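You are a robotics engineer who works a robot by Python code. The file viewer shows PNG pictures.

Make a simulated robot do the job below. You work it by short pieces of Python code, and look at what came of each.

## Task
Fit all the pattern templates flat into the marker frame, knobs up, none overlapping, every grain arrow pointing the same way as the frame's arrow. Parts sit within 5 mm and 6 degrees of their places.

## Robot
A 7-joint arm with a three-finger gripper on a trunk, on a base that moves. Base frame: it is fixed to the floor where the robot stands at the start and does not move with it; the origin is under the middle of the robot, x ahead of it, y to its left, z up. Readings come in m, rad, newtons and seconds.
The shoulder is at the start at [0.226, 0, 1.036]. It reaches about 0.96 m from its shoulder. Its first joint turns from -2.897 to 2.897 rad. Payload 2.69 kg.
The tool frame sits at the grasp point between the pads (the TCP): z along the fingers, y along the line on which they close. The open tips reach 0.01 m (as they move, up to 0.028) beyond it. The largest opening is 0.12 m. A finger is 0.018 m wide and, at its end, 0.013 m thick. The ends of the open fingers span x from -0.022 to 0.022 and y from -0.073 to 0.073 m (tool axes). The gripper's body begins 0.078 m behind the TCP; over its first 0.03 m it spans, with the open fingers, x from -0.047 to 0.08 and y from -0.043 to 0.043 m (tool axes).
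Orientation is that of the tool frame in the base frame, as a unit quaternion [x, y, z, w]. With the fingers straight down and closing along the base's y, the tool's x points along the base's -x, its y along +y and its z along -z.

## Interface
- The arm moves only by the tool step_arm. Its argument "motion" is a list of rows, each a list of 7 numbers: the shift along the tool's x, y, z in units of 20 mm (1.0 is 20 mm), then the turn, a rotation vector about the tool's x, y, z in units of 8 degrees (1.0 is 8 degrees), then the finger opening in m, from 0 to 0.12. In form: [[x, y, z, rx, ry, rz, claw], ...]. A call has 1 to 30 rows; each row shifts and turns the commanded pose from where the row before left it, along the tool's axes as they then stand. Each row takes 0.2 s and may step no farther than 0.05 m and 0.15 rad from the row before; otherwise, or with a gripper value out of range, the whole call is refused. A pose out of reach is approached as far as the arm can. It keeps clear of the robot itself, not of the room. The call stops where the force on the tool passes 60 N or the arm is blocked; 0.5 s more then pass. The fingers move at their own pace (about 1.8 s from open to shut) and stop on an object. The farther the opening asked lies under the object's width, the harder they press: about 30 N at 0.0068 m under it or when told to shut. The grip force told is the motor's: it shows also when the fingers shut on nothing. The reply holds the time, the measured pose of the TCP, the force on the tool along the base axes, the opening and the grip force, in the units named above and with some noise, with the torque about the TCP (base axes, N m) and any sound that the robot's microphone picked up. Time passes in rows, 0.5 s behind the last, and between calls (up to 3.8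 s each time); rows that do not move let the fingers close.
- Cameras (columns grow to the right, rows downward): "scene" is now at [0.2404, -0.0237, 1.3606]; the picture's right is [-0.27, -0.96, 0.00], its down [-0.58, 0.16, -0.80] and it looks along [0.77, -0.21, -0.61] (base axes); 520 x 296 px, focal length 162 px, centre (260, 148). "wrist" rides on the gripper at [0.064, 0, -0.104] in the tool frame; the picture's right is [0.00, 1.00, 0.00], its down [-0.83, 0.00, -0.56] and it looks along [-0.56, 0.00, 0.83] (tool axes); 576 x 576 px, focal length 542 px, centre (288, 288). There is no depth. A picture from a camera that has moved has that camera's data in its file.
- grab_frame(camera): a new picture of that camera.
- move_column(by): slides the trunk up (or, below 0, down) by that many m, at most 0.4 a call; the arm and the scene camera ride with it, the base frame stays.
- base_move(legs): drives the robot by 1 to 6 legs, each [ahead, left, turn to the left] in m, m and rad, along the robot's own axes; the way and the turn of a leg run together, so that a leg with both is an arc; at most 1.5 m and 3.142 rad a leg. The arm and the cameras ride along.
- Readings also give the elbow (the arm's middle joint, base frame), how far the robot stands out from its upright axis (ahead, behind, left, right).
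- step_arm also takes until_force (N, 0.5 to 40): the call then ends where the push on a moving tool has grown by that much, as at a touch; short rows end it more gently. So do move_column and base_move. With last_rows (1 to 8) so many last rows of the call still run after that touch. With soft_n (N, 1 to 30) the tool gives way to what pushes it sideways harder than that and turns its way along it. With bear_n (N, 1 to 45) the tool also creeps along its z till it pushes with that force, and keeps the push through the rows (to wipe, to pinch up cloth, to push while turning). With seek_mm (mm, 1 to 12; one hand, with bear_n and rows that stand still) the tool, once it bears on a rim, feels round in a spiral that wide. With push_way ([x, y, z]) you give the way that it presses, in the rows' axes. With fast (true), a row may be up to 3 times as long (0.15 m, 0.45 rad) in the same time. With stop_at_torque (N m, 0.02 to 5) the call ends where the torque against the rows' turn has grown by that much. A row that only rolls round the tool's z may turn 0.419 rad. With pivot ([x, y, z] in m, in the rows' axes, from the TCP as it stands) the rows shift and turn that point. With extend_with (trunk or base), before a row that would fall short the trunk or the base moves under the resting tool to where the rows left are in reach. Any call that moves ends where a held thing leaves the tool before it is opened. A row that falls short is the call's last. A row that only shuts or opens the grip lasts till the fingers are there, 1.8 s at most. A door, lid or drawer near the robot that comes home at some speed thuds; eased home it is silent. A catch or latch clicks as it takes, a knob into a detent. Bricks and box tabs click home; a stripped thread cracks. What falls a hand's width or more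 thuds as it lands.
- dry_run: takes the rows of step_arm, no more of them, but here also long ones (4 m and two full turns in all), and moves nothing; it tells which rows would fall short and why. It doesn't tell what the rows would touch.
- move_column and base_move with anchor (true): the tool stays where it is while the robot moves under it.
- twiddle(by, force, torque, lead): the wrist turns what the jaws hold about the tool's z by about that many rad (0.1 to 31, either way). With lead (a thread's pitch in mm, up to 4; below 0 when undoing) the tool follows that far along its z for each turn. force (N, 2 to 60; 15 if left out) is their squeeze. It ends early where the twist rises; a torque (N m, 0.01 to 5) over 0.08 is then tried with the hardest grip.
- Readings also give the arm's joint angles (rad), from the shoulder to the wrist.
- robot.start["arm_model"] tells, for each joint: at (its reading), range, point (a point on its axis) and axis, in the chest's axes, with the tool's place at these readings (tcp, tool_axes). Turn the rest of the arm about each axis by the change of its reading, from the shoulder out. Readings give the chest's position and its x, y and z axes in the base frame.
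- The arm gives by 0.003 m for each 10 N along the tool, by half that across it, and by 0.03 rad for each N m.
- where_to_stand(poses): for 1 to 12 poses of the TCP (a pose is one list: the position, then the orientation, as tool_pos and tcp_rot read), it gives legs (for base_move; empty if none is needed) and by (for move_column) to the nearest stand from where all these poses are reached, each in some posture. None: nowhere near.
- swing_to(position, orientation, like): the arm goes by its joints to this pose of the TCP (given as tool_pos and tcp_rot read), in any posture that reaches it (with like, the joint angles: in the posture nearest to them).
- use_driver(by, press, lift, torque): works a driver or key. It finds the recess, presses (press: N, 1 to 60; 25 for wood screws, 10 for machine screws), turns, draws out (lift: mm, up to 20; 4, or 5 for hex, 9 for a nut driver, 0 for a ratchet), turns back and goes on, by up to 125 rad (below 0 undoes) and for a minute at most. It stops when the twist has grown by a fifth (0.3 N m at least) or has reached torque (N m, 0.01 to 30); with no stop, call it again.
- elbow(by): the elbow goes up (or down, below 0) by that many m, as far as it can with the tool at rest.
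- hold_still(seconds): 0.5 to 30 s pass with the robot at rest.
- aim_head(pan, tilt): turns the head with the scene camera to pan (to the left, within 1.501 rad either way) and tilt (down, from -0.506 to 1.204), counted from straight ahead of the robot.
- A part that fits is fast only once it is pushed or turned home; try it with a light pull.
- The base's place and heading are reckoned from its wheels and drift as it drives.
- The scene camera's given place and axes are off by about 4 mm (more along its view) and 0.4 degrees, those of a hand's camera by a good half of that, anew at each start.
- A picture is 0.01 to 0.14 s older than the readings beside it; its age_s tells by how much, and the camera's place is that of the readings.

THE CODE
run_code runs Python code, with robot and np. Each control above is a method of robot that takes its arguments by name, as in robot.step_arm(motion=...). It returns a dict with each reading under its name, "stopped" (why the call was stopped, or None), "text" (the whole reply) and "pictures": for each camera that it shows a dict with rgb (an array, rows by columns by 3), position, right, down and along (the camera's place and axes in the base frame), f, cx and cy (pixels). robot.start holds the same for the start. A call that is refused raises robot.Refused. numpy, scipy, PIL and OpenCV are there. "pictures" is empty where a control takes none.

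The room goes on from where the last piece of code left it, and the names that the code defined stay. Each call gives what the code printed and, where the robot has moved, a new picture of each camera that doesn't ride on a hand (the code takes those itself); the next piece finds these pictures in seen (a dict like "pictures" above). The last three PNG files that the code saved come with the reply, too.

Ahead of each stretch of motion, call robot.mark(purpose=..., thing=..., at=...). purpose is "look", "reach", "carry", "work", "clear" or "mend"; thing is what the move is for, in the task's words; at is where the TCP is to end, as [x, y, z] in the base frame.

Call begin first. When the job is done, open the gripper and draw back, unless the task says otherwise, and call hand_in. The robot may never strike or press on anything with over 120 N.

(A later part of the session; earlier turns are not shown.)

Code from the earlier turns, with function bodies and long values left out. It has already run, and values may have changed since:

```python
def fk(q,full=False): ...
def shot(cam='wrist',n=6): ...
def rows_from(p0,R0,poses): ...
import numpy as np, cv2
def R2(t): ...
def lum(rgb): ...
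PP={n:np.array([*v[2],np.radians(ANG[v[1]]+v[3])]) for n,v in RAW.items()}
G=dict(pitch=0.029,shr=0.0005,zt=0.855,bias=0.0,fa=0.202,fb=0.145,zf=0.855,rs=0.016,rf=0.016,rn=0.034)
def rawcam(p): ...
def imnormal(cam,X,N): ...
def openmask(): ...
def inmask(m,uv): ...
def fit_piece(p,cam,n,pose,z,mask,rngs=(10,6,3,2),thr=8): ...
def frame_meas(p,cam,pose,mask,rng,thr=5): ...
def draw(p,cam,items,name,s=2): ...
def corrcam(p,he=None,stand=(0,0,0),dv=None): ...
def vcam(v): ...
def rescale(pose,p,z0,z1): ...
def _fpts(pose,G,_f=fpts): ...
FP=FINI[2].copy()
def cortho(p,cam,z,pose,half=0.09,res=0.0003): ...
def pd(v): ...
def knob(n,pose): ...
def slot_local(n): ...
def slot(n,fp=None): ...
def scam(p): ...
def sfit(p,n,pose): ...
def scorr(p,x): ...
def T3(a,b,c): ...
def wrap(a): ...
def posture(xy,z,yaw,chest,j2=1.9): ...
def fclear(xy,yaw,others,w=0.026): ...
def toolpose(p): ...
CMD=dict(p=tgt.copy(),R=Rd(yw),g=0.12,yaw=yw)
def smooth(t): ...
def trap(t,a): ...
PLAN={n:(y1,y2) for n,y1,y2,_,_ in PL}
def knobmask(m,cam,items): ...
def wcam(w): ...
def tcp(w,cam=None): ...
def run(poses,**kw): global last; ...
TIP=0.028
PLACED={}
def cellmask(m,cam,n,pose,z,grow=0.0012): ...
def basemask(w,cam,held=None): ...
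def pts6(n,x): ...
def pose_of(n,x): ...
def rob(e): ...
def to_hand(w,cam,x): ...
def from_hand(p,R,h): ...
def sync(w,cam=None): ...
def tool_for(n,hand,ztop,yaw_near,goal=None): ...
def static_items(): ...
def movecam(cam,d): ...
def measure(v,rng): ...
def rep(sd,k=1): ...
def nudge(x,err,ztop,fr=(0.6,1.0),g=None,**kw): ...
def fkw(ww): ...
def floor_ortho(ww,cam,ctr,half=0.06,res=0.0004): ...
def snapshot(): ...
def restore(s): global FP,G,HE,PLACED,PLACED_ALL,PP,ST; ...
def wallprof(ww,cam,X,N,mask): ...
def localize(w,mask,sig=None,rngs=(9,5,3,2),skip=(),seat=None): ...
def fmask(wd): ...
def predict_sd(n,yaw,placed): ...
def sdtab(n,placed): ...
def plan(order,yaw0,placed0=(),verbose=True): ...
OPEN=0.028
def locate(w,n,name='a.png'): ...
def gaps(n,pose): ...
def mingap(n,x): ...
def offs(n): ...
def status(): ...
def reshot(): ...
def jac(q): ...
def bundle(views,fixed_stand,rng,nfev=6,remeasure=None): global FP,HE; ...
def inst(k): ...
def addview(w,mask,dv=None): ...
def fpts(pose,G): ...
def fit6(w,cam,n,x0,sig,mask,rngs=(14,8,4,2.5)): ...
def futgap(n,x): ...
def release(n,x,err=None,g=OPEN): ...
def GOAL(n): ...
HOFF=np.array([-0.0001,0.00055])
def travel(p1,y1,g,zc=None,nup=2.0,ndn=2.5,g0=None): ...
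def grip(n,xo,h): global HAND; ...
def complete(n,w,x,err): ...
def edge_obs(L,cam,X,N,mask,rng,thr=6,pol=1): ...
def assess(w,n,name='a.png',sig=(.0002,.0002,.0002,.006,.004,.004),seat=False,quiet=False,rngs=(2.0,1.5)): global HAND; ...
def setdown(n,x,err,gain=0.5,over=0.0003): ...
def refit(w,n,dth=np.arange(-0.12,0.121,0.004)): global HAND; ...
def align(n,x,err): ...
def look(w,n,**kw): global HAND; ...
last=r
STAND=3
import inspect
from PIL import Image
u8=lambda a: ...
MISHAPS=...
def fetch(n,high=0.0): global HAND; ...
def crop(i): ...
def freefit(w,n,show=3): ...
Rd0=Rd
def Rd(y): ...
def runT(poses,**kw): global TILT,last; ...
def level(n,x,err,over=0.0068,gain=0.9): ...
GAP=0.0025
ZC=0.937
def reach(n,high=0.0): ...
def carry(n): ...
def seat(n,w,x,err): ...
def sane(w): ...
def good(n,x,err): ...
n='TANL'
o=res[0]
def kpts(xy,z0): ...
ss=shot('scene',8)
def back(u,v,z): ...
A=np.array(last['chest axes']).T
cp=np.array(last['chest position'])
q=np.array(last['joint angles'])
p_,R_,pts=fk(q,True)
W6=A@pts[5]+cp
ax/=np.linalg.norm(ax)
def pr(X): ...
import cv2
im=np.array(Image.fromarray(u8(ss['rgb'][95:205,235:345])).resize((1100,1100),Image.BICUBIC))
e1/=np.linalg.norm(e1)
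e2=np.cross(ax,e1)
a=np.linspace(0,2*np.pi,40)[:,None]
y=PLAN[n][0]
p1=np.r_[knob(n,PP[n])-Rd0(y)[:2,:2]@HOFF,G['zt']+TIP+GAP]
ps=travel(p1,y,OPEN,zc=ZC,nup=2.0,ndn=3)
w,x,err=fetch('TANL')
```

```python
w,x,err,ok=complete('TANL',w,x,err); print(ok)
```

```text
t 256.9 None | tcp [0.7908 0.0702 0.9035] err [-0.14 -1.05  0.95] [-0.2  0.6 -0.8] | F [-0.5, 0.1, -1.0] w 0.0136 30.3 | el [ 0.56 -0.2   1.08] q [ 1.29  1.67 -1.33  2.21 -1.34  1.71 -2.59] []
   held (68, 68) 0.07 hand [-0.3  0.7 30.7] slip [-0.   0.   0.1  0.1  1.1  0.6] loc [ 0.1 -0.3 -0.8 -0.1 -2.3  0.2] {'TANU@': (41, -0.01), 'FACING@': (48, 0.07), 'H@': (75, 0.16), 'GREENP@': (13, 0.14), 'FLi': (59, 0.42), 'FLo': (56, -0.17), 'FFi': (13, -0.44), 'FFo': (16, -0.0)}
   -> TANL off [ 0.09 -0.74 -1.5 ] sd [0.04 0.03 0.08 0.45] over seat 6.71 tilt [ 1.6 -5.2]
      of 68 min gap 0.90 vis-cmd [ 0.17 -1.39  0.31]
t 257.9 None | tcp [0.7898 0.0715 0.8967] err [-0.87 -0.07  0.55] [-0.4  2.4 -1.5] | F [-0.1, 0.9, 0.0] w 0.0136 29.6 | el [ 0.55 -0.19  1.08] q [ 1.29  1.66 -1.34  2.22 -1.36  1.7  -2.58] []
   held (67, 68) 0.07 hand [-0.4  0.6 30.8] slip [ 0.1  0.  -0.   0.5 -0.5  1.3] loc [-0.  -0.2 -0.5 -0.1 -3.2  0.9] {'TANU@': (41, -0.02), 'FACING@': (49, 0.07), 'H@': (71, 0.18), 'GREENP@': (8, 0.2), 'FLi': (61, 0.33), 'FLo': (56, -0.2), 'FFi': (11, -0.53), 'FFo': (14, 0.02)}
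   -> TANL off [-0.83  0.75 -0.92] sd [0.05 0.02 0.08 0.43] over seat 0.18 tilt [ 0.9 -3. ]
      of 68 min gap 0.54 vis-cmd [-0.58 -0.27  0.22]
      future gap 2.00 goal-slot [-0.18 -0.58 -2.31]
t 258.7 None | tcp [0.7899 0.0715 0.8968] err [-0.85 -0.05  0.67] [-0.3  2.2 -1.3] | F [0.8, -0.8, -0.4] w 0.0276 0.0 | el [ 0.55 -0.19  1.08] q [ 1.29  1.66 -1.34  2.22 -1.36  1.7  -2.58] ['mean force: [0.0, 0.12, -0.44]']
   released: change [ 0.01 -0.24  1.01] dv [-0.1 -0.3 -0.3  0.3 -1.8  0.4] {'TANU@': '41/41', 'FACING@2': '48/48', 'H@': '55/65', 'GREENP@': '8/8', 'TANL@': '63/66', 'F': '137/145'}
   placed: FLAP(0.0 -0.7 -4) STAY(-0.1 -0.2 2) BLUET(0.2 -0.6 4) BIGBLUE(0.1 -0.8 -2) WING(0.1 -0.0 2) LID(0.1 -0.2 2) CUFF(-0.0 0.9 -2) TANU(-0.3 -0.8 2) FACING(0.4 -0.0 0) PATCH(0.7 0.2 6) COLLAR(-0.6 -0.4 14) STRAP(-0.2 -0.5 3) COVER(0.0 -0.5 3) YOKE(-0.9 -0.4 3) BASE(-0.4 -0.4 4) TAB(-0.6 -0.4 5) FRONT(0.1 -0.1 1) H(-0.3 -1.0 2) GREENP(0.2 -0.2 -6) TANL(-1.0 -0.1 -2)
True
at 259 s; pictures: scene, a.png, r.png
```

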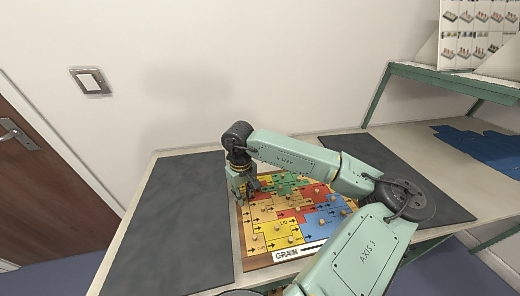

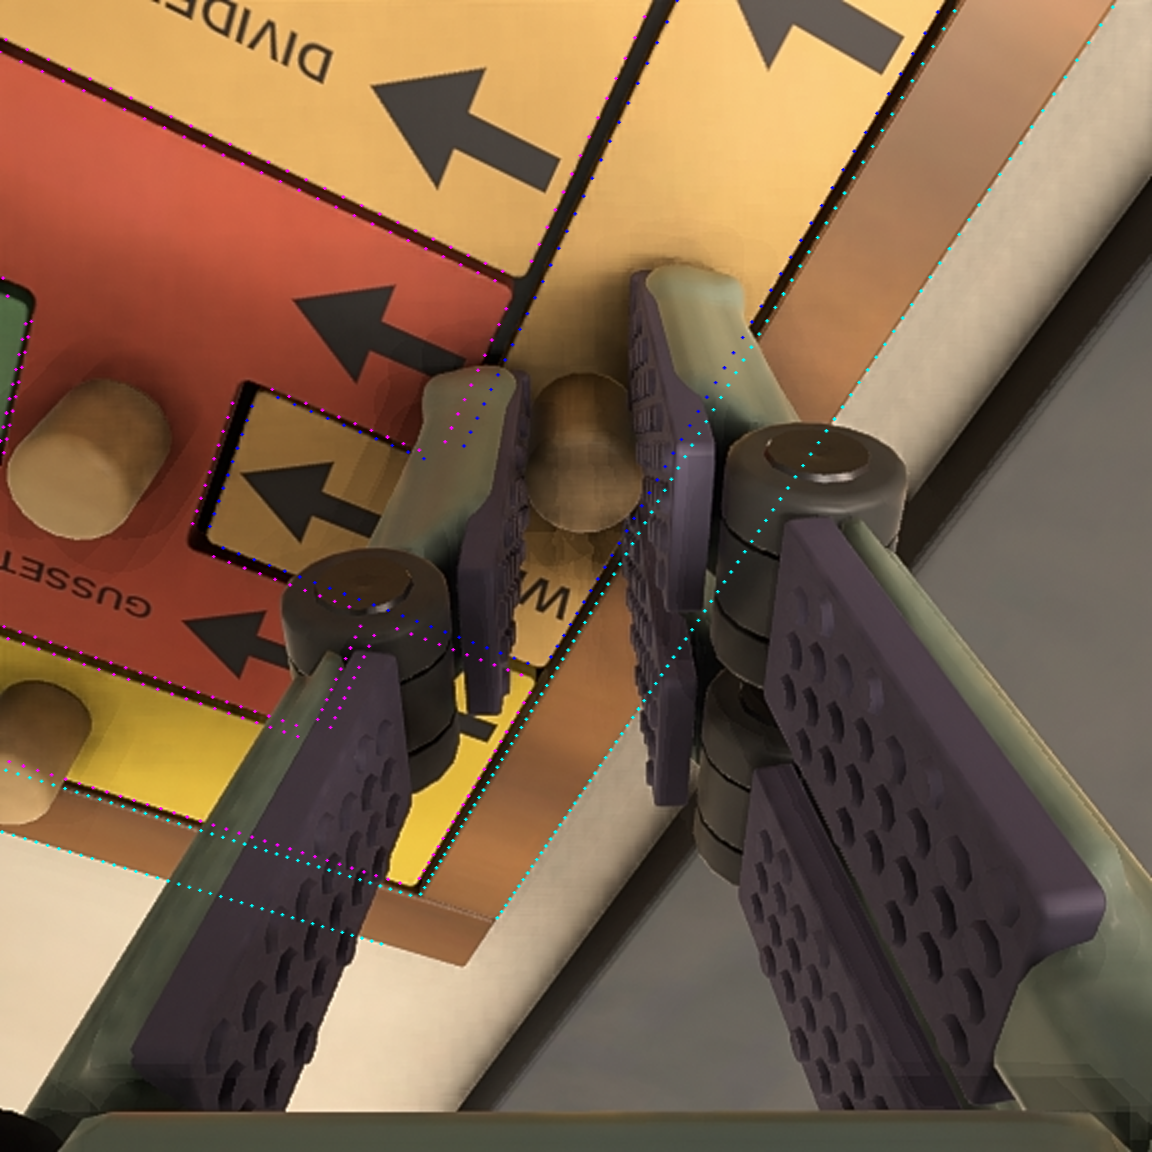

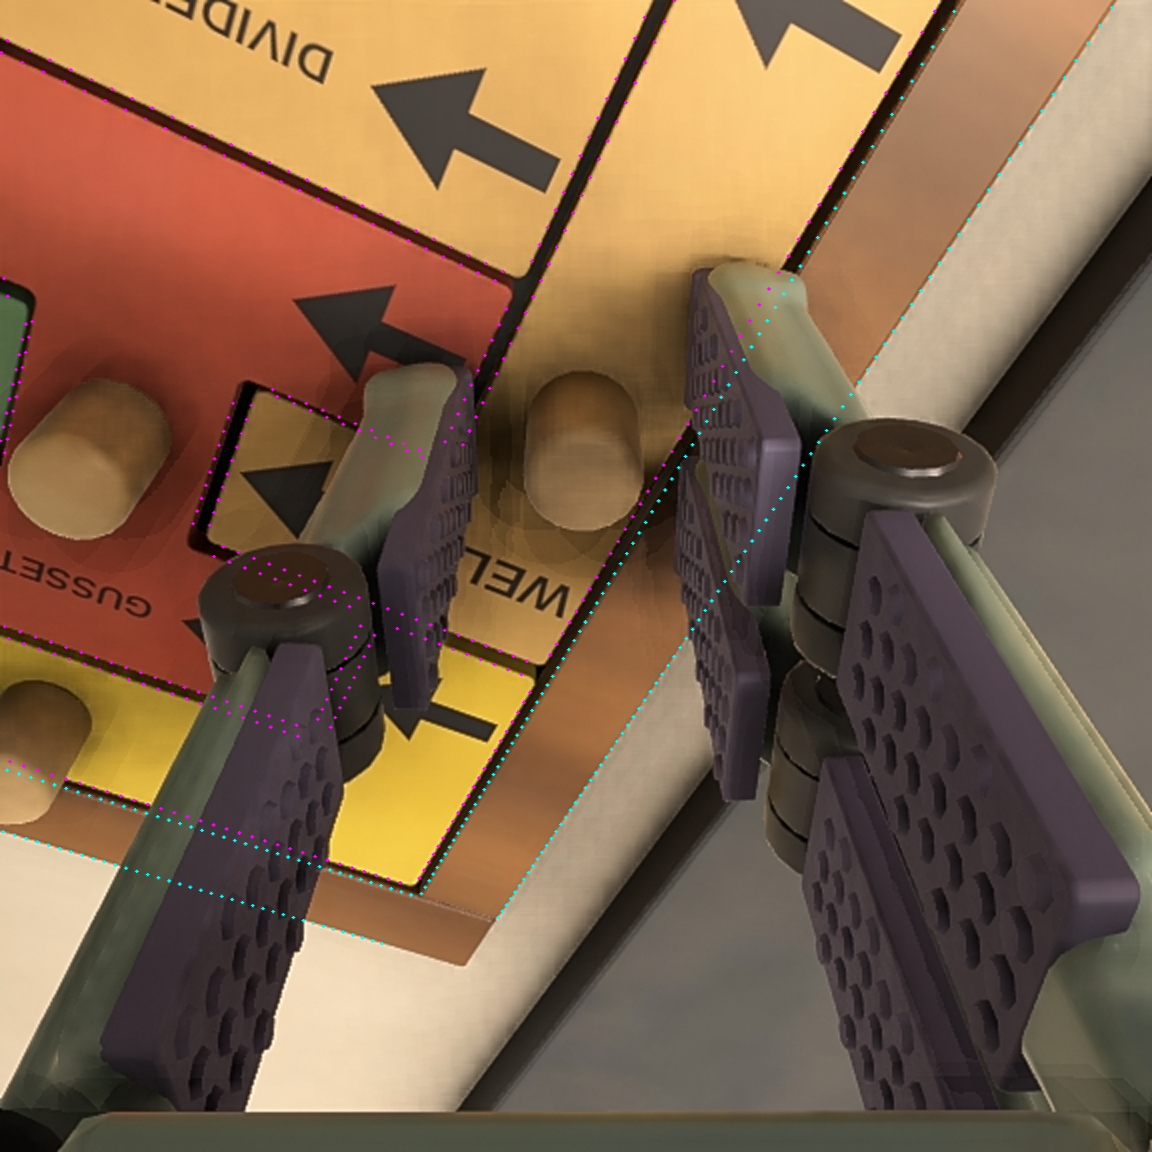

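```python
def backpath(p1,y1,N=11):
    p0=CMD['p'].copy();y0=CMD['yaw'];ps=[]
    for i in range(1,N+1):
        fz=float(trap(i/N,0.25));fx=float(trap(max(0,(i-2.0)/(N-2.0)),0.3))
        ps.append((np.r_[p0[:2]+(p1[:2]-p0[:2])*fx,p0[2]+(p1[2]-p0[2])*fz],y0+(y1-y0)*fx,OPEN if i<3 else 0.12))
    return ps
corn=np.array([np.r_[FP[:2]+R2(FP[2])@np.array([a*0.196,b*0.14]),G['zp']] for a in(-1,1) for b in(-1,1)])
for p1 in([0.58,-0.09,1.15],[0.56,-0.09,1.16],[0.56,-0.09,1.18]):
    p1=np.array(p1);y1=FP[2]+np.pi/2;Rt=Rd0(y1);Cc=p1+Rt@[0.064,0,-0.104];d=(corn-Cc)@Rt
    uv=np.c_[288+542*d[:,1]/(d@[-0.56,0,0.83]),288+542*(d@[-0.83,0,-0.56])/(d@[-0.56,0,0.83])];print(p1,np.round(uv).tolist())
    ps=backpath(p1,y1,12);rows=rows_from(CMD['p'],CMD['R'],[(p,Rd(y_),g) for p,y_,g in ps]);print(np.round(np.linalg.norm(np.array(rows)[:,:3],axis=1)*20),robot.dry_run(motion=rows)['text'])
print(np.round([p for p,_,_ in ps][:5],3),CMD['p'])
```

```text
[ 0.58 -0.09  1.15] [[564.0, 70.0], [482.0, 374.0], [-11.0, 70.0], [78.0, 374.0]]
[ 5. 14. 24. 34. 42. 47. 47. 47. 47. 39. 24.  8.] would fall short: row 10, 11, 12 (row 10: the arm would meet the robot's body; short by 0.01 m and 0.017 rad; another posture of the arm reaches the last pose; with extend_with the robot looks for a place from which the rows are in reach)
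[ 0.56 -0.09  1.16] [[552.0, 96.0], [476.0, 382.0], [6.0, 96.0], [87.0, 382.0]]
[ 5. 15. 25. 36. 45. 50. 50. 50. 50. 41. 25.  8.] would fall short: row 10, 11, 12 (row 10: the arm would meet the robot's body; short by 0.025 m and 0.035 rad; another posture of the arm reaches the last pose; with extend_with the robot looks for a place from which the rows are in reach)
[ 0.56 -0.09  1.18] [[541.0, 89.0], [471.0, 369.0], [17.0, 89.0], [93.0, 369.0]]
[ 5. 16. 27. 37. 46. 51. 51. 51. 51. 43. 26.  9.] would fall short: row 9, 10, 11, 12 (row 9: the arm would meet the robot's body; short by 0.006 m and 0.0 rad; another posture of the arm reaches the last pose; with extend_with the robot looks for a place from which the rows are in reach)
[[0.791 0.072 0.901]
 [0.791 0.072 0.917]
 [0.785 0.068 0.943]
 [0.769 0.056 0.975]
 [0.741 0.037 1.007]] [0.7907 0.0716 0.8961]
at 259 s; pictures: scene
```

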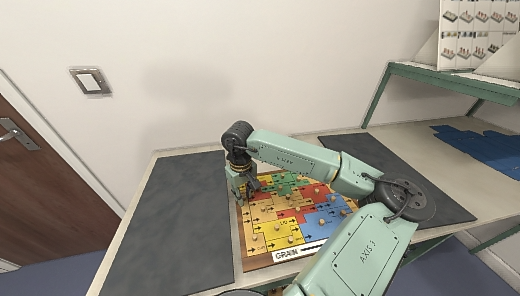

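```python
for p1 in([0.60,-0.11,1.19],[0.61,-0.11,1.21],[0.60,-0.115,1.17],[0.62,-0.11,1.22]):
    p1=np.array(p1);y1=FP[2]+np.pi/2;Rt=Rd0(y1);Cc=p1+Rt@[0.064,0,-0.104];d=(corn-Cc)@Rt
    uv=np.c_[288+542*d[:,1]/(d@[-0.56,0,0.83]),288+542*(d@[-0.83,0,-0.56])/(d@[-0.56,0,0.83])];print(p1,np.round(uv).tolist())
    ps=backpath(p1,y1,13);rows=rows_from(CMD['p'],CMD['R'],[(p,Rd(y_),g) for p,y_,g in ps]);print(np.round(np.linalg.norm(np.array(rows)[:,:3],axis=1)*20),robot.dry_run(motion=rows)['text'])
```

```text
[ 0.6  -0.11  1.19] [[575.0, 26.0], [493.0, 331.0], [31.0, 26.0], [105.0, 331.0]]
[ 5. 14. 24. 34. 40. 45. 46. 46. 46. 45. 35. 21.  7.] would fall short: row 10, 11, 12, 13 (row 10: the arm would meet the robot's body; short by 0.026 m and 0.035 rad; another posture of the arm reaches the last pose; with extend_with the robot looks for a place from which the rows are in reach)
[ 0.61 -0.11  1.21] [[567.0, 7.0], [488.0, 312.0], [38.0, 7.0], [108.0, 312.0]]
[ 5. 15. 25. 35. 41. 46. 46. 46. 46. 46. 35. 21.  7.] would fall short: row 10, 11, 12, 13 (row 10: the arm would meet the robot's body; short by 0.045 m and 0.052 rad; no clear posture reaches the last pose from here; it does with the tool turned by [-0.262, 0.017, 0.0] rad about the base axes; with extend_with the robot looks for a place from which the rows are in reach)
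[ 0.6   -0.115  1.17 ] [[596.0, 30.0], [505.0, 344.0], [27.0, 30.0], [104.0, 344.0]]
[ 4. 13. 22. 32. 38. 44. 45. 45. 45. 44. 34. 20.  7.] would fall short: row 10, 11, 12, 13 (row 10: the arm would meet the robot's body; short by 0.005 m and 0.0 rad; another posture of the arm reaches the last pose; with extend_with the robot looks for a place from which the rows are in reach)
[ 0.62 -0.11  1.22] [[564.0, -10.0], [487.0, 298.0], [38.0, -10.0], [108.0, 298.0]]
[ 5. 15. 26. 36. 41. 46. 46. 46. 46. 46. 35. 21.  7.] would fall short: row 9, 10, 11, 12, 13 (row 9: the arm would meet the robot's body; short by 0.012 m and 0.017 rad; no clear posture reaches the last pose from here; it does with the tool turned by [-0.262, 0.017, 0.0] rad about the base axes; with extend_with the robot looks for a place from which the rows are in reach)
at 259 s; pictures: scene
```

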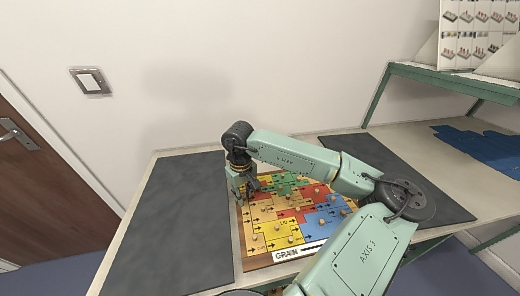

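```python
for p1 in([0.55,-0.10,1.12],[0.54,-0.10,1.13],[0.56,-0.10,1.13],[0.53,-0.10,1.11]):
    p1=np.array(p1);y1=FP[2]+np.pi/2;Rt=Rd0(y1);Cc=p1+Rt@[0.064,0,-0.104];d=(corn-Cc)@Rt
    uv=np.c_[288+542*d[:,1]/(d@[-0.56,0,0.83]),288+542*(d@[-0.83,0,-0.56])/(d@[-0.56,0,0.83])];print(p1,np.round(uv).tolist())
    ps=backpath(p1,y1,13);rows=rows_from(CMD['p'],CMD['R'],[(p,Rd(y_),g) for p,y_,g in ps]);print(np.round(np.linalg.norm(np.array(rows)[:,:3],axis=1)*20),robot.dry_run(motion=rows)['text'])
```

```text
[ 0.55 -0.1   1.12] [[589.0, 127.0], [498.0, 419.0], [-0.0, 127.0], [87.0, 419.0]]
[ 4. 11. 19. 29. 37. 44. 45. 45. 45. 44. 34. 20.  7.] would fall short: row 11, 12, 13 (row 11: the arm would meet the robot's body; short by 0.018 m and 0.017 rad; another posture of the arm reaches the last pose; with extend_with the robot looks for a place from which the rows are in reach)
[ 0.54 -0.1   1.13] [[578.0, 136.0], [493.0, 418.0], [11.0, 136.0], [93.0, 418.0]]
[ 4. 11. 19. 30. 38. 46. 46. 46. 46. 46. 35. 21.  7.] would fall short: row 11, 12, 13 (row 11: the arm would meet the robot's body; short by 0.035 m and 0.052 rad; another posture of the arm reaches the last pose; with extend_with the robot looks for a place from which the rows are in reach)
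[ 0.56 -0.1   1.13] [[586.0, 107.0], [496.0, 404.0], [1.0, 107.0], [87.0, 404.0]]
[ 4. 11. 19. 29. 37. 44. 44. 44. 44. 44. 34. 20.  7.] would fall short: row 11, 12, 13 (row 11: the arm would meet the robot's body; short by 0.011 m and 0.017 rad; another posture of the arm reaches the last pose; with extend_with the robot looks for a place from which the rows are in reach)
[ 0.53 -0.1   1.11] [[588.0, 161.0], [498.0, 441.0], [4.0, 161.0], [89.0, 441.0]]
[ 3. 10. 18. 28. 38. 46. 46. 46. 46. 46. 35. 21.  7.] would fall short: row 11, 12, 13 (row 11: the arm would meet the robot's body; short by 0.035 m and 0.052 rad; another posture of the arm reaches the last pose; with extend_with the robot looks for a place from which the rows are in reach)
at 259 s; pictures: scene
```

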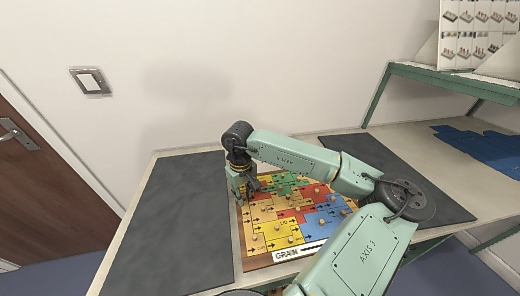

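```python
for p1,yd in(([0.60,-0.09,1.14],-5),([0.59,-0.06,1.15],-10),([0.59,-0.03,1.16],-16),([0.60,0.0,1.16],-22),([0.60,-0.06,1.16],-10)):
    p1=np.array(p1);y1=np.radians(yd);Rt=Rd0(y1);Cc=p1+Rt@[0.064,0,-0.104];d=(corn-Cc)@Rt
    uv=np.c_[288+542*d[:,1]/(d@[-0.56,0,0.83]),288+542*(d@[-0.83,0,-0.56])/(d@[-0.56,0,0.83])];print(p1,np.round(uv).tolist())
    ps=backpath(p1,y1,12);rows=rows_from(CMD['p'],CMD['R'],[(p,Rd(y_),g) for p,y_,g in ps]);print(np.round(np.linalg.norm(np.array(rows)[:,:3],axis=1)*20),robot.dry_run(motion=rows)['text'])
```

```text
[ 0.6  -0.09  1.14] [[580.0, 32.0], [498.0, 362.0], [-27.0, 50.0], [78.0, 370.0]]
[ 5. 14. 23. 32. 40. 45. 45. 45. 45. 37. 22.  7.] would fall short: row 11, 12 (row 11: the arm would meet the robot's body; short by 0.017 m and 0.017 rad; another posture of the arm reaches the last pose; with extend_with the robot looks for a place from which the rows are in reach)
[ 0.59 -0.06  1.15] [[530.0, 27.0], [490.0, 352.0], [-42.0, 98.0], [86.0, 387.0]]
[ 5. 14. 24. 33. 40. 44. 44. 44. 44. 37. 22.  7.] would fall short: row 10, 11, 12 (row 10: the arm would meet the robot's body; short by 0.003 m and 0.0 rad; another posture of the arm reaches the last pose; with extend_with the robot looks for a place from which the rows are in reach)
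[ 0.59 -0.03  1.16] [[481.0, 11.0], [488.0, 335.0], [-53.0, 138.0], [100.0, 399.0]]
[ 5. 15. 25. 33. 40. 44. 44. 44. 44. 36. 22.  7.] would fall short: row 10, 11, 12 (row 10: the arm would meet the robot's body; short by 0.009 m and 0.017 rad; another posture of the arm reaches the last pose; with extend_with the robot looks for a place from which the rows are in reach)
[0.6  0.   1.16] [[432.0, -8.0], [486.0, 318.0], [-69.0, 174.0], [109.0, 413.0]]
[ 5. 15. 25. 33. 38. 41. 41. 41. 41. 34. 21.  7.] would fall short: row 10, 11, 12 (row 10: the arm would meet the robot's body; short by 0.004 m and 0.017 rad; another posture of the arm reaches the last pose; with extend_with the robot looks for a place from which the rows are in reach)
[ 0.6  -0.06  1.16] [[525.0, 8.0], [487.0, 337.0], [-43.0, 80.0], [85.0, 373.0]]
[ 5. 15. 25. 34. 40. 44. 44. 44. 44. 37. 22.  7.] would fall short: row 10, 11, 12 (row 10: the arm would meet the robot's body; short by 0.024 m and 0.052 rad; another posture of the arm reaches the last pose; with extend_with the robot looks for a place from which the rows are in reach)
at 259 s; pictures: scene
```

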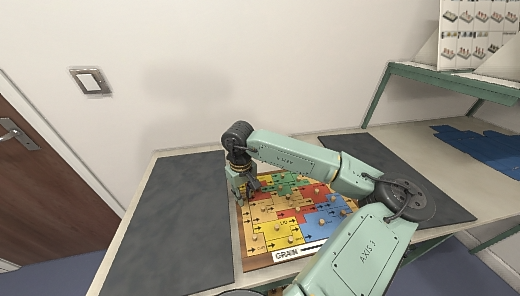

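```python
for p1,yd in(([0.62,-0.08,1.12],-7),([0.61,-0.08,1.09],-7),([0.64,-0.08,1.14],-7),([0.66,0.04,1.15],-45),([0.68,0.08,1.14],-60),([0.74,0.11,1.13],-90)):
    p1=np.array(p1);y1=np.radians(yd);Rt=Rd0(y1);Cc=p1+Rt@[0.064,0,-0.104];d=(corn-Cc)@Rt
    uv=np.c_[288+542*d[:,1]/(d@[-0.56,0,0.83]),288+542*(d@[-0.83,0,-0.56])/(d@[-0.56,0,0.83])];print(p1,np.round(uv).tolist())
    N=max(11,int(np.ceil(abs(y1-CMD['yaw'])/0.148/0.7+2)))
    ps=backpath(p1,y1,N);rows=rows_from(CMD['p'],CMD['R'],[(p,Rd(y_),g) for p,y_,g in ps]);print(N,np.round(np.linalg.norm(np.array(rows)[:,:3],axis=1)*20),robot.dry_run(motion=rows)['text'])
```

```text
[ 0.62 -0.08  1.12] [[587.0, -10.0], [508.0, 355.0], [-68.0, 36.0], [66.0, 376.0]]
11 [ 5. 15. 25. 34. 43. 45. 45. 45. 41. 25.  8.] every row is in reach
[ 0.61 -0.08  1.09] [[609.0, 17.0], [519.0, 388.0], [-89.0, 64.0], [58.0, 408.0]]
11 [ 4. 13. 22. 31. 41. 44. 44. 44. 40. 24.  8.] every row is in reach
[ 0.64 -0.08  1.14] [[578.0, -51.0], [503.0, 323.0], [-67.0, -4.0], [66.0, 344.0]]
11 [ 5. 16. 27. 35. 43. 45. 45. 45. 41. 25.  8.] would fall short: row 10, 11 (row 10: the arm would meet the robot's body; short by 0.012 m and 0.017 rad; another posture of the arm reaches the last pose; with extend_with the robot looks for a place from which the rows are in reach)
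[0.66 0.04 1.15] [[297.0, -101.0], [527.0, 222.0], [-50.0, 275.0], [192.0, 440.0]]
14 [ 3. 10. 17. 24. 27. 29. 29. 29. 29. 29. 28. 21. 12.  4.] would fall short: row 13, 14 (row 13: the arm would meet the robot's body; short by 0.009 m and 0.052 rad; another posture of the arm reaches the last pose; with extend_with the robot looks for a place from which the rows are in reach)
[0.68 0.08 1.14] [[201.0, -48.0], [529.0, 193.0], [1.0, 365.0], [257.0, 471.0]]
16 [ 3.  8. 13. 18. 21. 22. 23. 23. 23. 23. 23. 23. 20. 14.  9.  3.] every row is in reach
[0.74 0.11 1.13] [[87.0, 67.0], [515.0, 94.0], [142.0, 462.0], [407.0, 472.0]]
21 [ 1.  4.  7. 10. 13. 15. 15. 16. 16. 16. 16. 16. 16. 16. 16. 15. 13. 10.  7.  4.  1.] every row is in reach
at 259 s; pictures: scene
```

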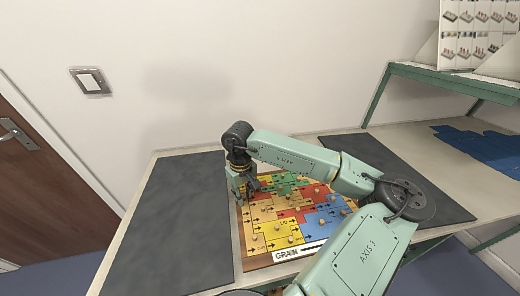

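```python
p1=np.array([0.62,-0.08,1.12]);y1=np.radians(-7)
robot.mark(purpose='clear',thing='pattern templates in the marker frame',at=[float(v) for v in p1])
w=run(backpath(p1,y1,11))
wf=shot(n=8);wf['r']=w['r'];wf['stand']=STAND
Image.fromarray(u8(wf['rgb'])).resize((1440,1440),Image.LANCZOS).save('a.png')
print(last['text'])
```

```text
t 261.5 None | tcp [ 0.6215 -0.0809  1.1193] err [ 1.53 -0.93 -0.7 ] [ 5.1 -1.6  0.8] | F [-0.2, -0.6, -1.0] w 0.12 0.1 | el [ 0.32 -0.18  1.18] q [ 1.96  1.9  -0.8   2.06 -0.84  2.02 -2.62] []
time_s: 261.5
tool_pos: [0.6214, -0.0747, 1.1181]
tcp_rot: [0.058, 0.998, 0.003, 0.002]
wrist_force: [-0.2, -0.6, -1.0]
moment: [0.0, 0.04, -0.03]
gripper_width: 0.12
grasp_force: 0.1
joint angles: [1.957, 1.901, -0.796, 2.056, -0.845, 2.016, -2.615]
elbow: [0.3206, -0.1766, 1.1768]
joints allow a turn about the tool's z of: [0.0, -0.349]
trunk travel left (down, up): [-0.613, 0.0]
robot x, y, heading: [0.1972, 0.1432, -0.0]
stands out: [0.472, 0.306, 0.306, 0.393]
chest position: [0.3237, 0.1405, 1.0351]
chest axes: [[1.0, 0.0006, 0.0], [-0.0006, 1.0, -0.0001], [0.0, 0.0001, 1.0]]
head pan, tilt: [-0.274, 0.651]
at 262 s; pictures: scene, a.png
```

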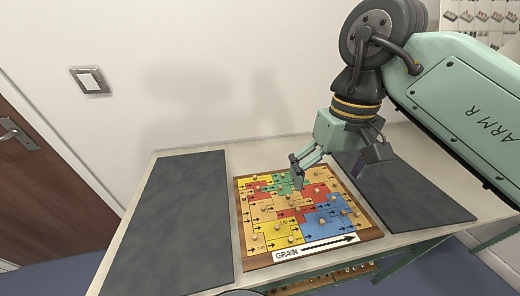

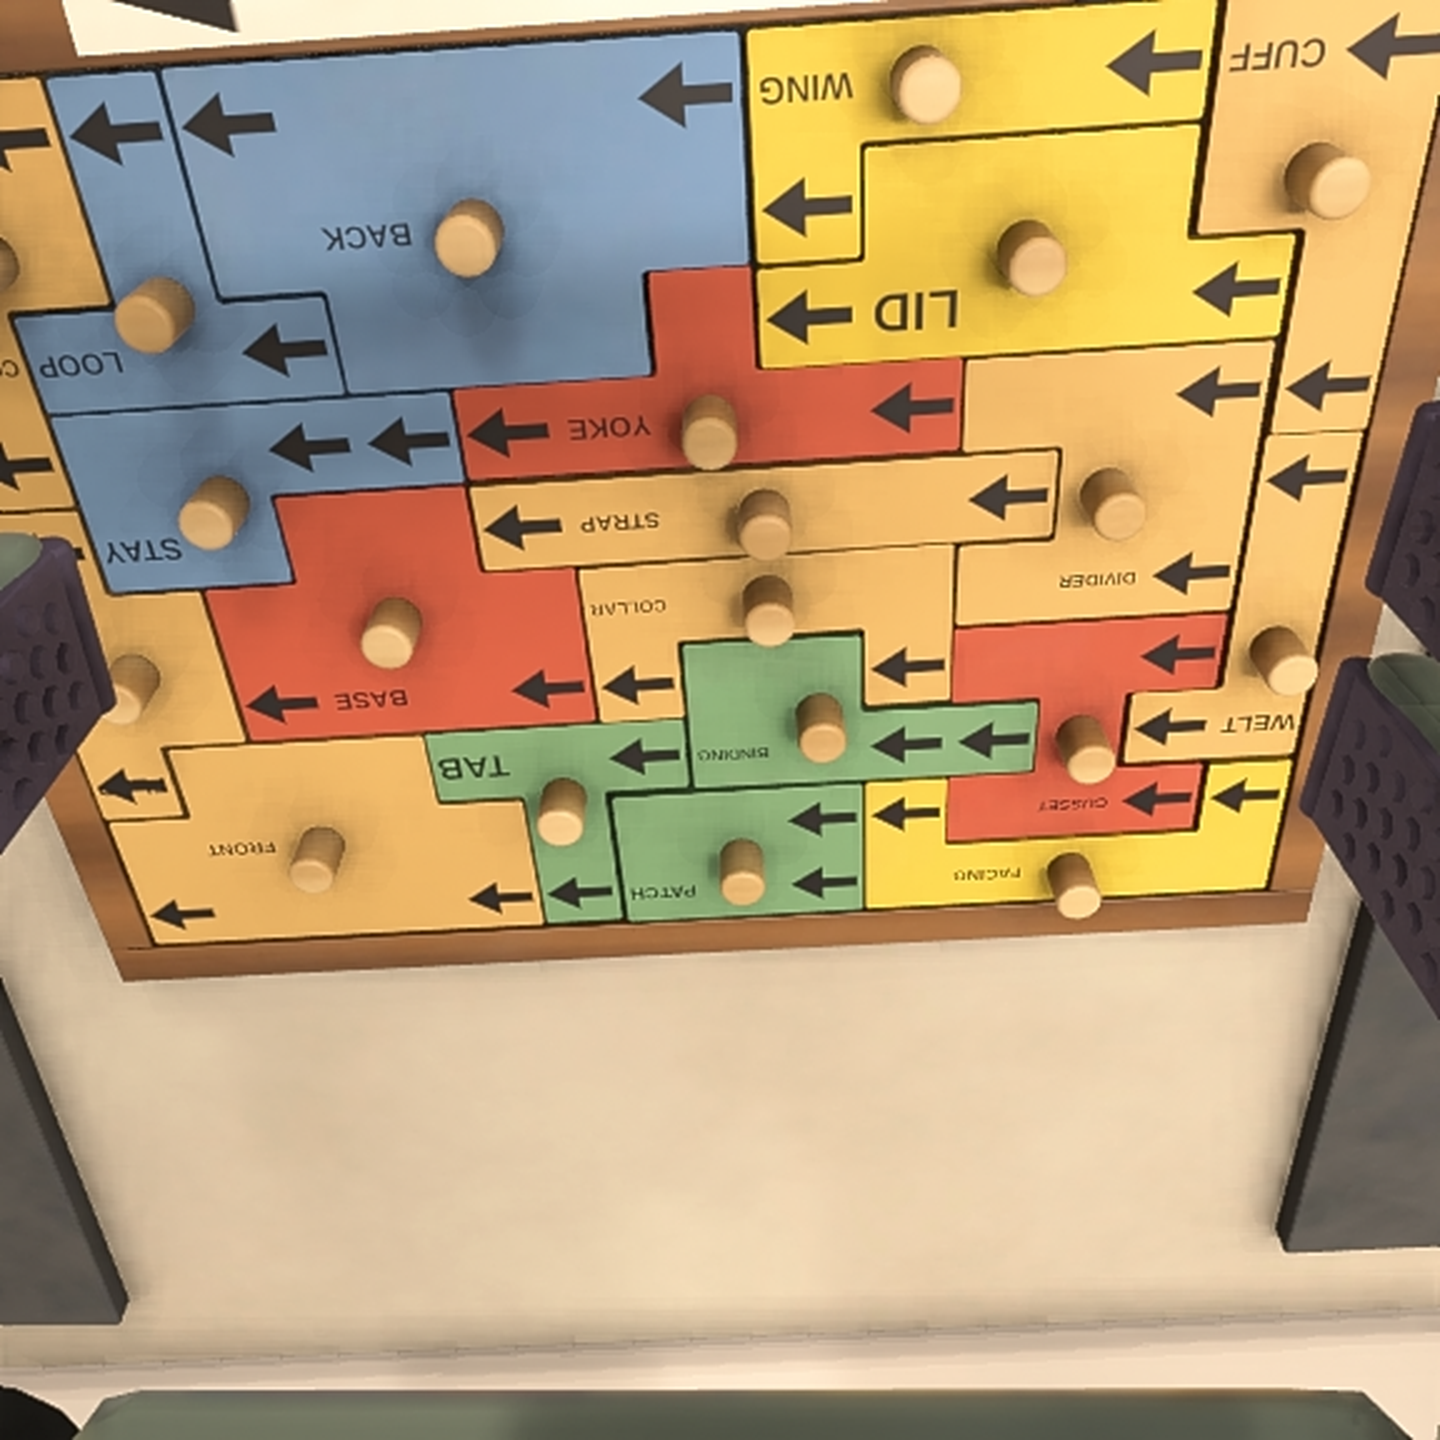

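```python
cam=wcam(wf);m=np.ones((576,576),bool);m[545:]=False;m[205:350,:50]=False;m[155:415,518:]=False
m=knobmask(m if fmask(0.014).dtype==bool else m.astype(fmask(0.014).dtype),cam,[(knob(k,PLACED[k]),G['zp']) for k in PLACED])
cam2,d,info=localize(wf,m,rngs=(4,2.5,1.5,1.2));print(np.round(d*1e3,1));print(info)
draw(wf,cam2,[(fpts(FP,G)[0],(0,255,255))]+[(it[1][0],(255,0,255)) for it in static_items()],'a.png')
O=np.array([offs(k) for k in PLACED]);print(len(PLACED),'max shift mm %.2f'%(np.hypot(O[:,0],O[:,1]).max()*1e3),'max turn deg %.2f'%np.degrees(abs(O[:,2]).max()))
ss=shot('scene',8);Image.fromarray(u8(ss['rgb'][155:280,222:395])).resize((1384,1000),Image.BICUBIC).save('b.png')
print(MISHAPS)
```

```text
[-0.5  0.1 -0.1  0.8 -1.8 -0.1]
{'FLAP@': (61, 0.05), 'STAY@': (121, 0.21), 'BLUET@': (128, 0.18), 'BIGBLUE@': (176, 0.2), 'WING@': (127, 0.09), 'LID@': (152, 0.19), 'CUFF@': (88, 0.09), 'TANU@': (152, 0.16), 'FACING@': (168, 0.09), 'PATCH@': (112, 0.18), 'COLLAR@': (138, 0.15), 'STRAP@': (149, 0.19), 'COVER@': (66, 0.1), 'YOKE@': (135, 0.28), 'BASE@': (152, 0.31), 'TAB@': (128, 0.22), 'FRONT@': (167, 0.1), 'H@': (162, 0.28), 'GREENP@': (126, 0.21), 'TANL@': (80, 0.05), 'FRi': (17, 0.1), 'FRo': (18, -0.1), 'FLi': (60, 0.36), 'FLo': (2, -0.01), 'FFi': (190, 0.21), 'FFo': (200, -0.04), 'FNi': (129, 0.27)}
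20 max shift mm 1.06 max turn deg 0.78
['BASE slipped out of the fingers at the start of its first lift; stayed flat on its mat 3 mm / 3 deg from where it was', 'BASE slid 3 mm / turned 5 deg in the fingers during its carry and rested (2.5 N) on its neighbours', 'TAB slid ~7 mm / turned in the fingers during its carry and bore (14 N) on its neighbours']
at 262 s; pictures: a.png, b.png
```

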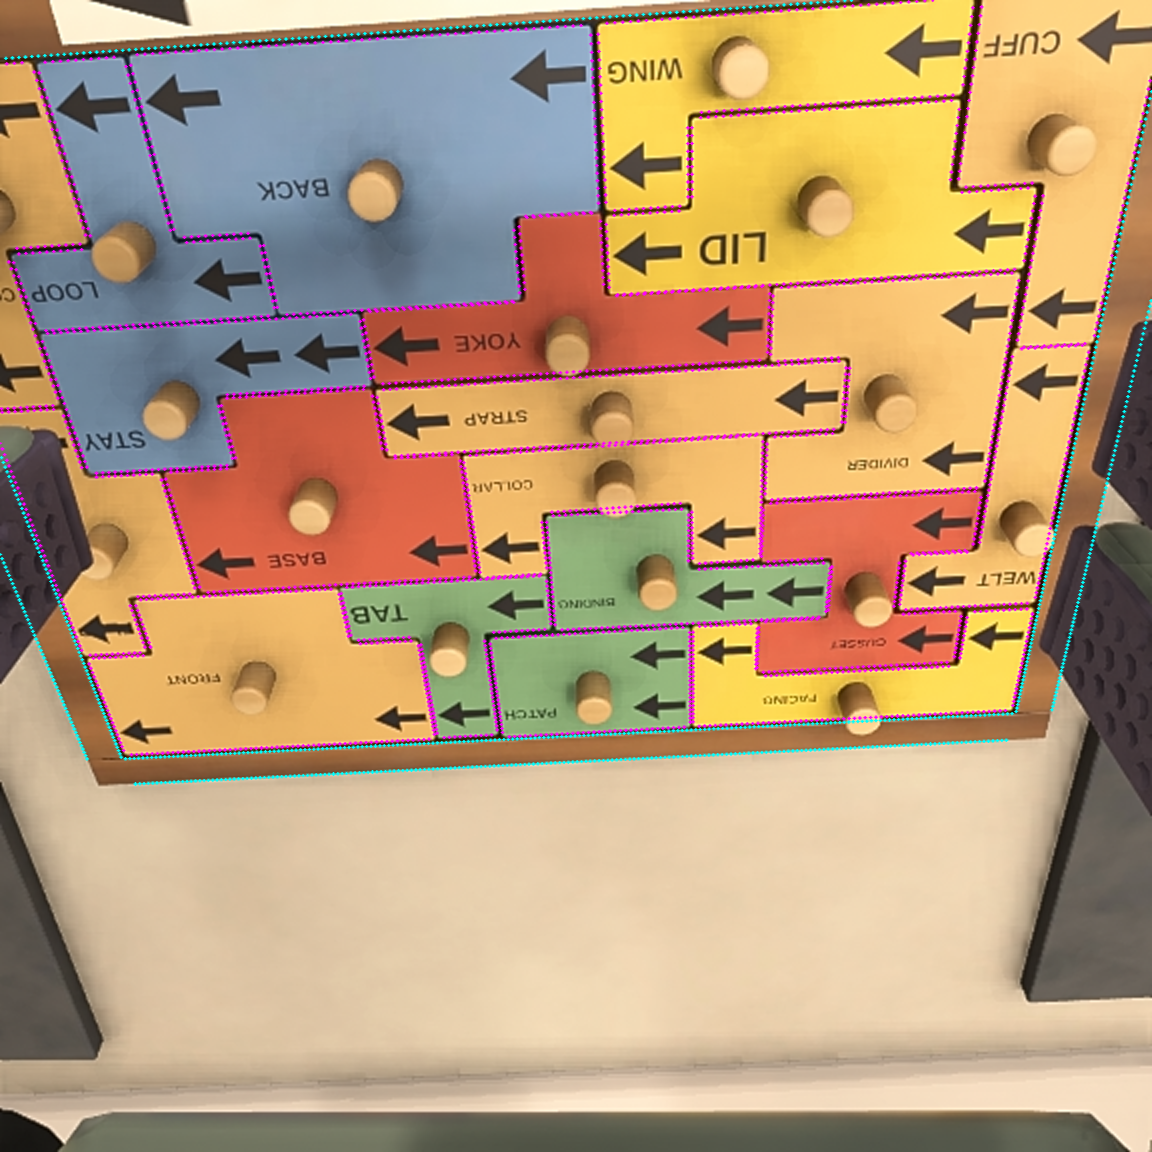

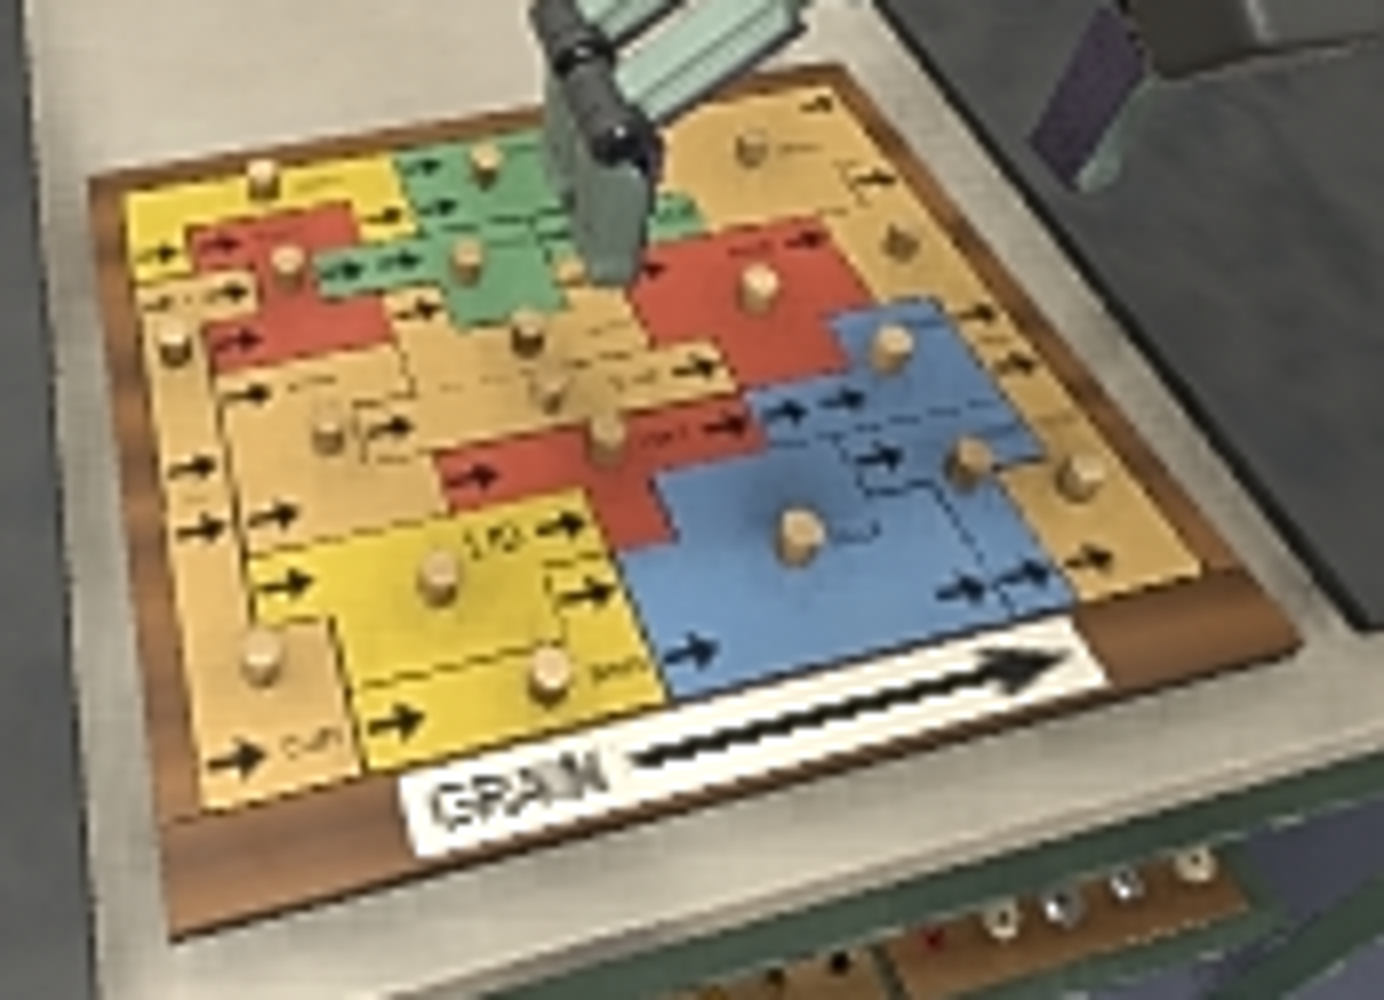

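Request:
hand_in()

```text
Handed in.
```

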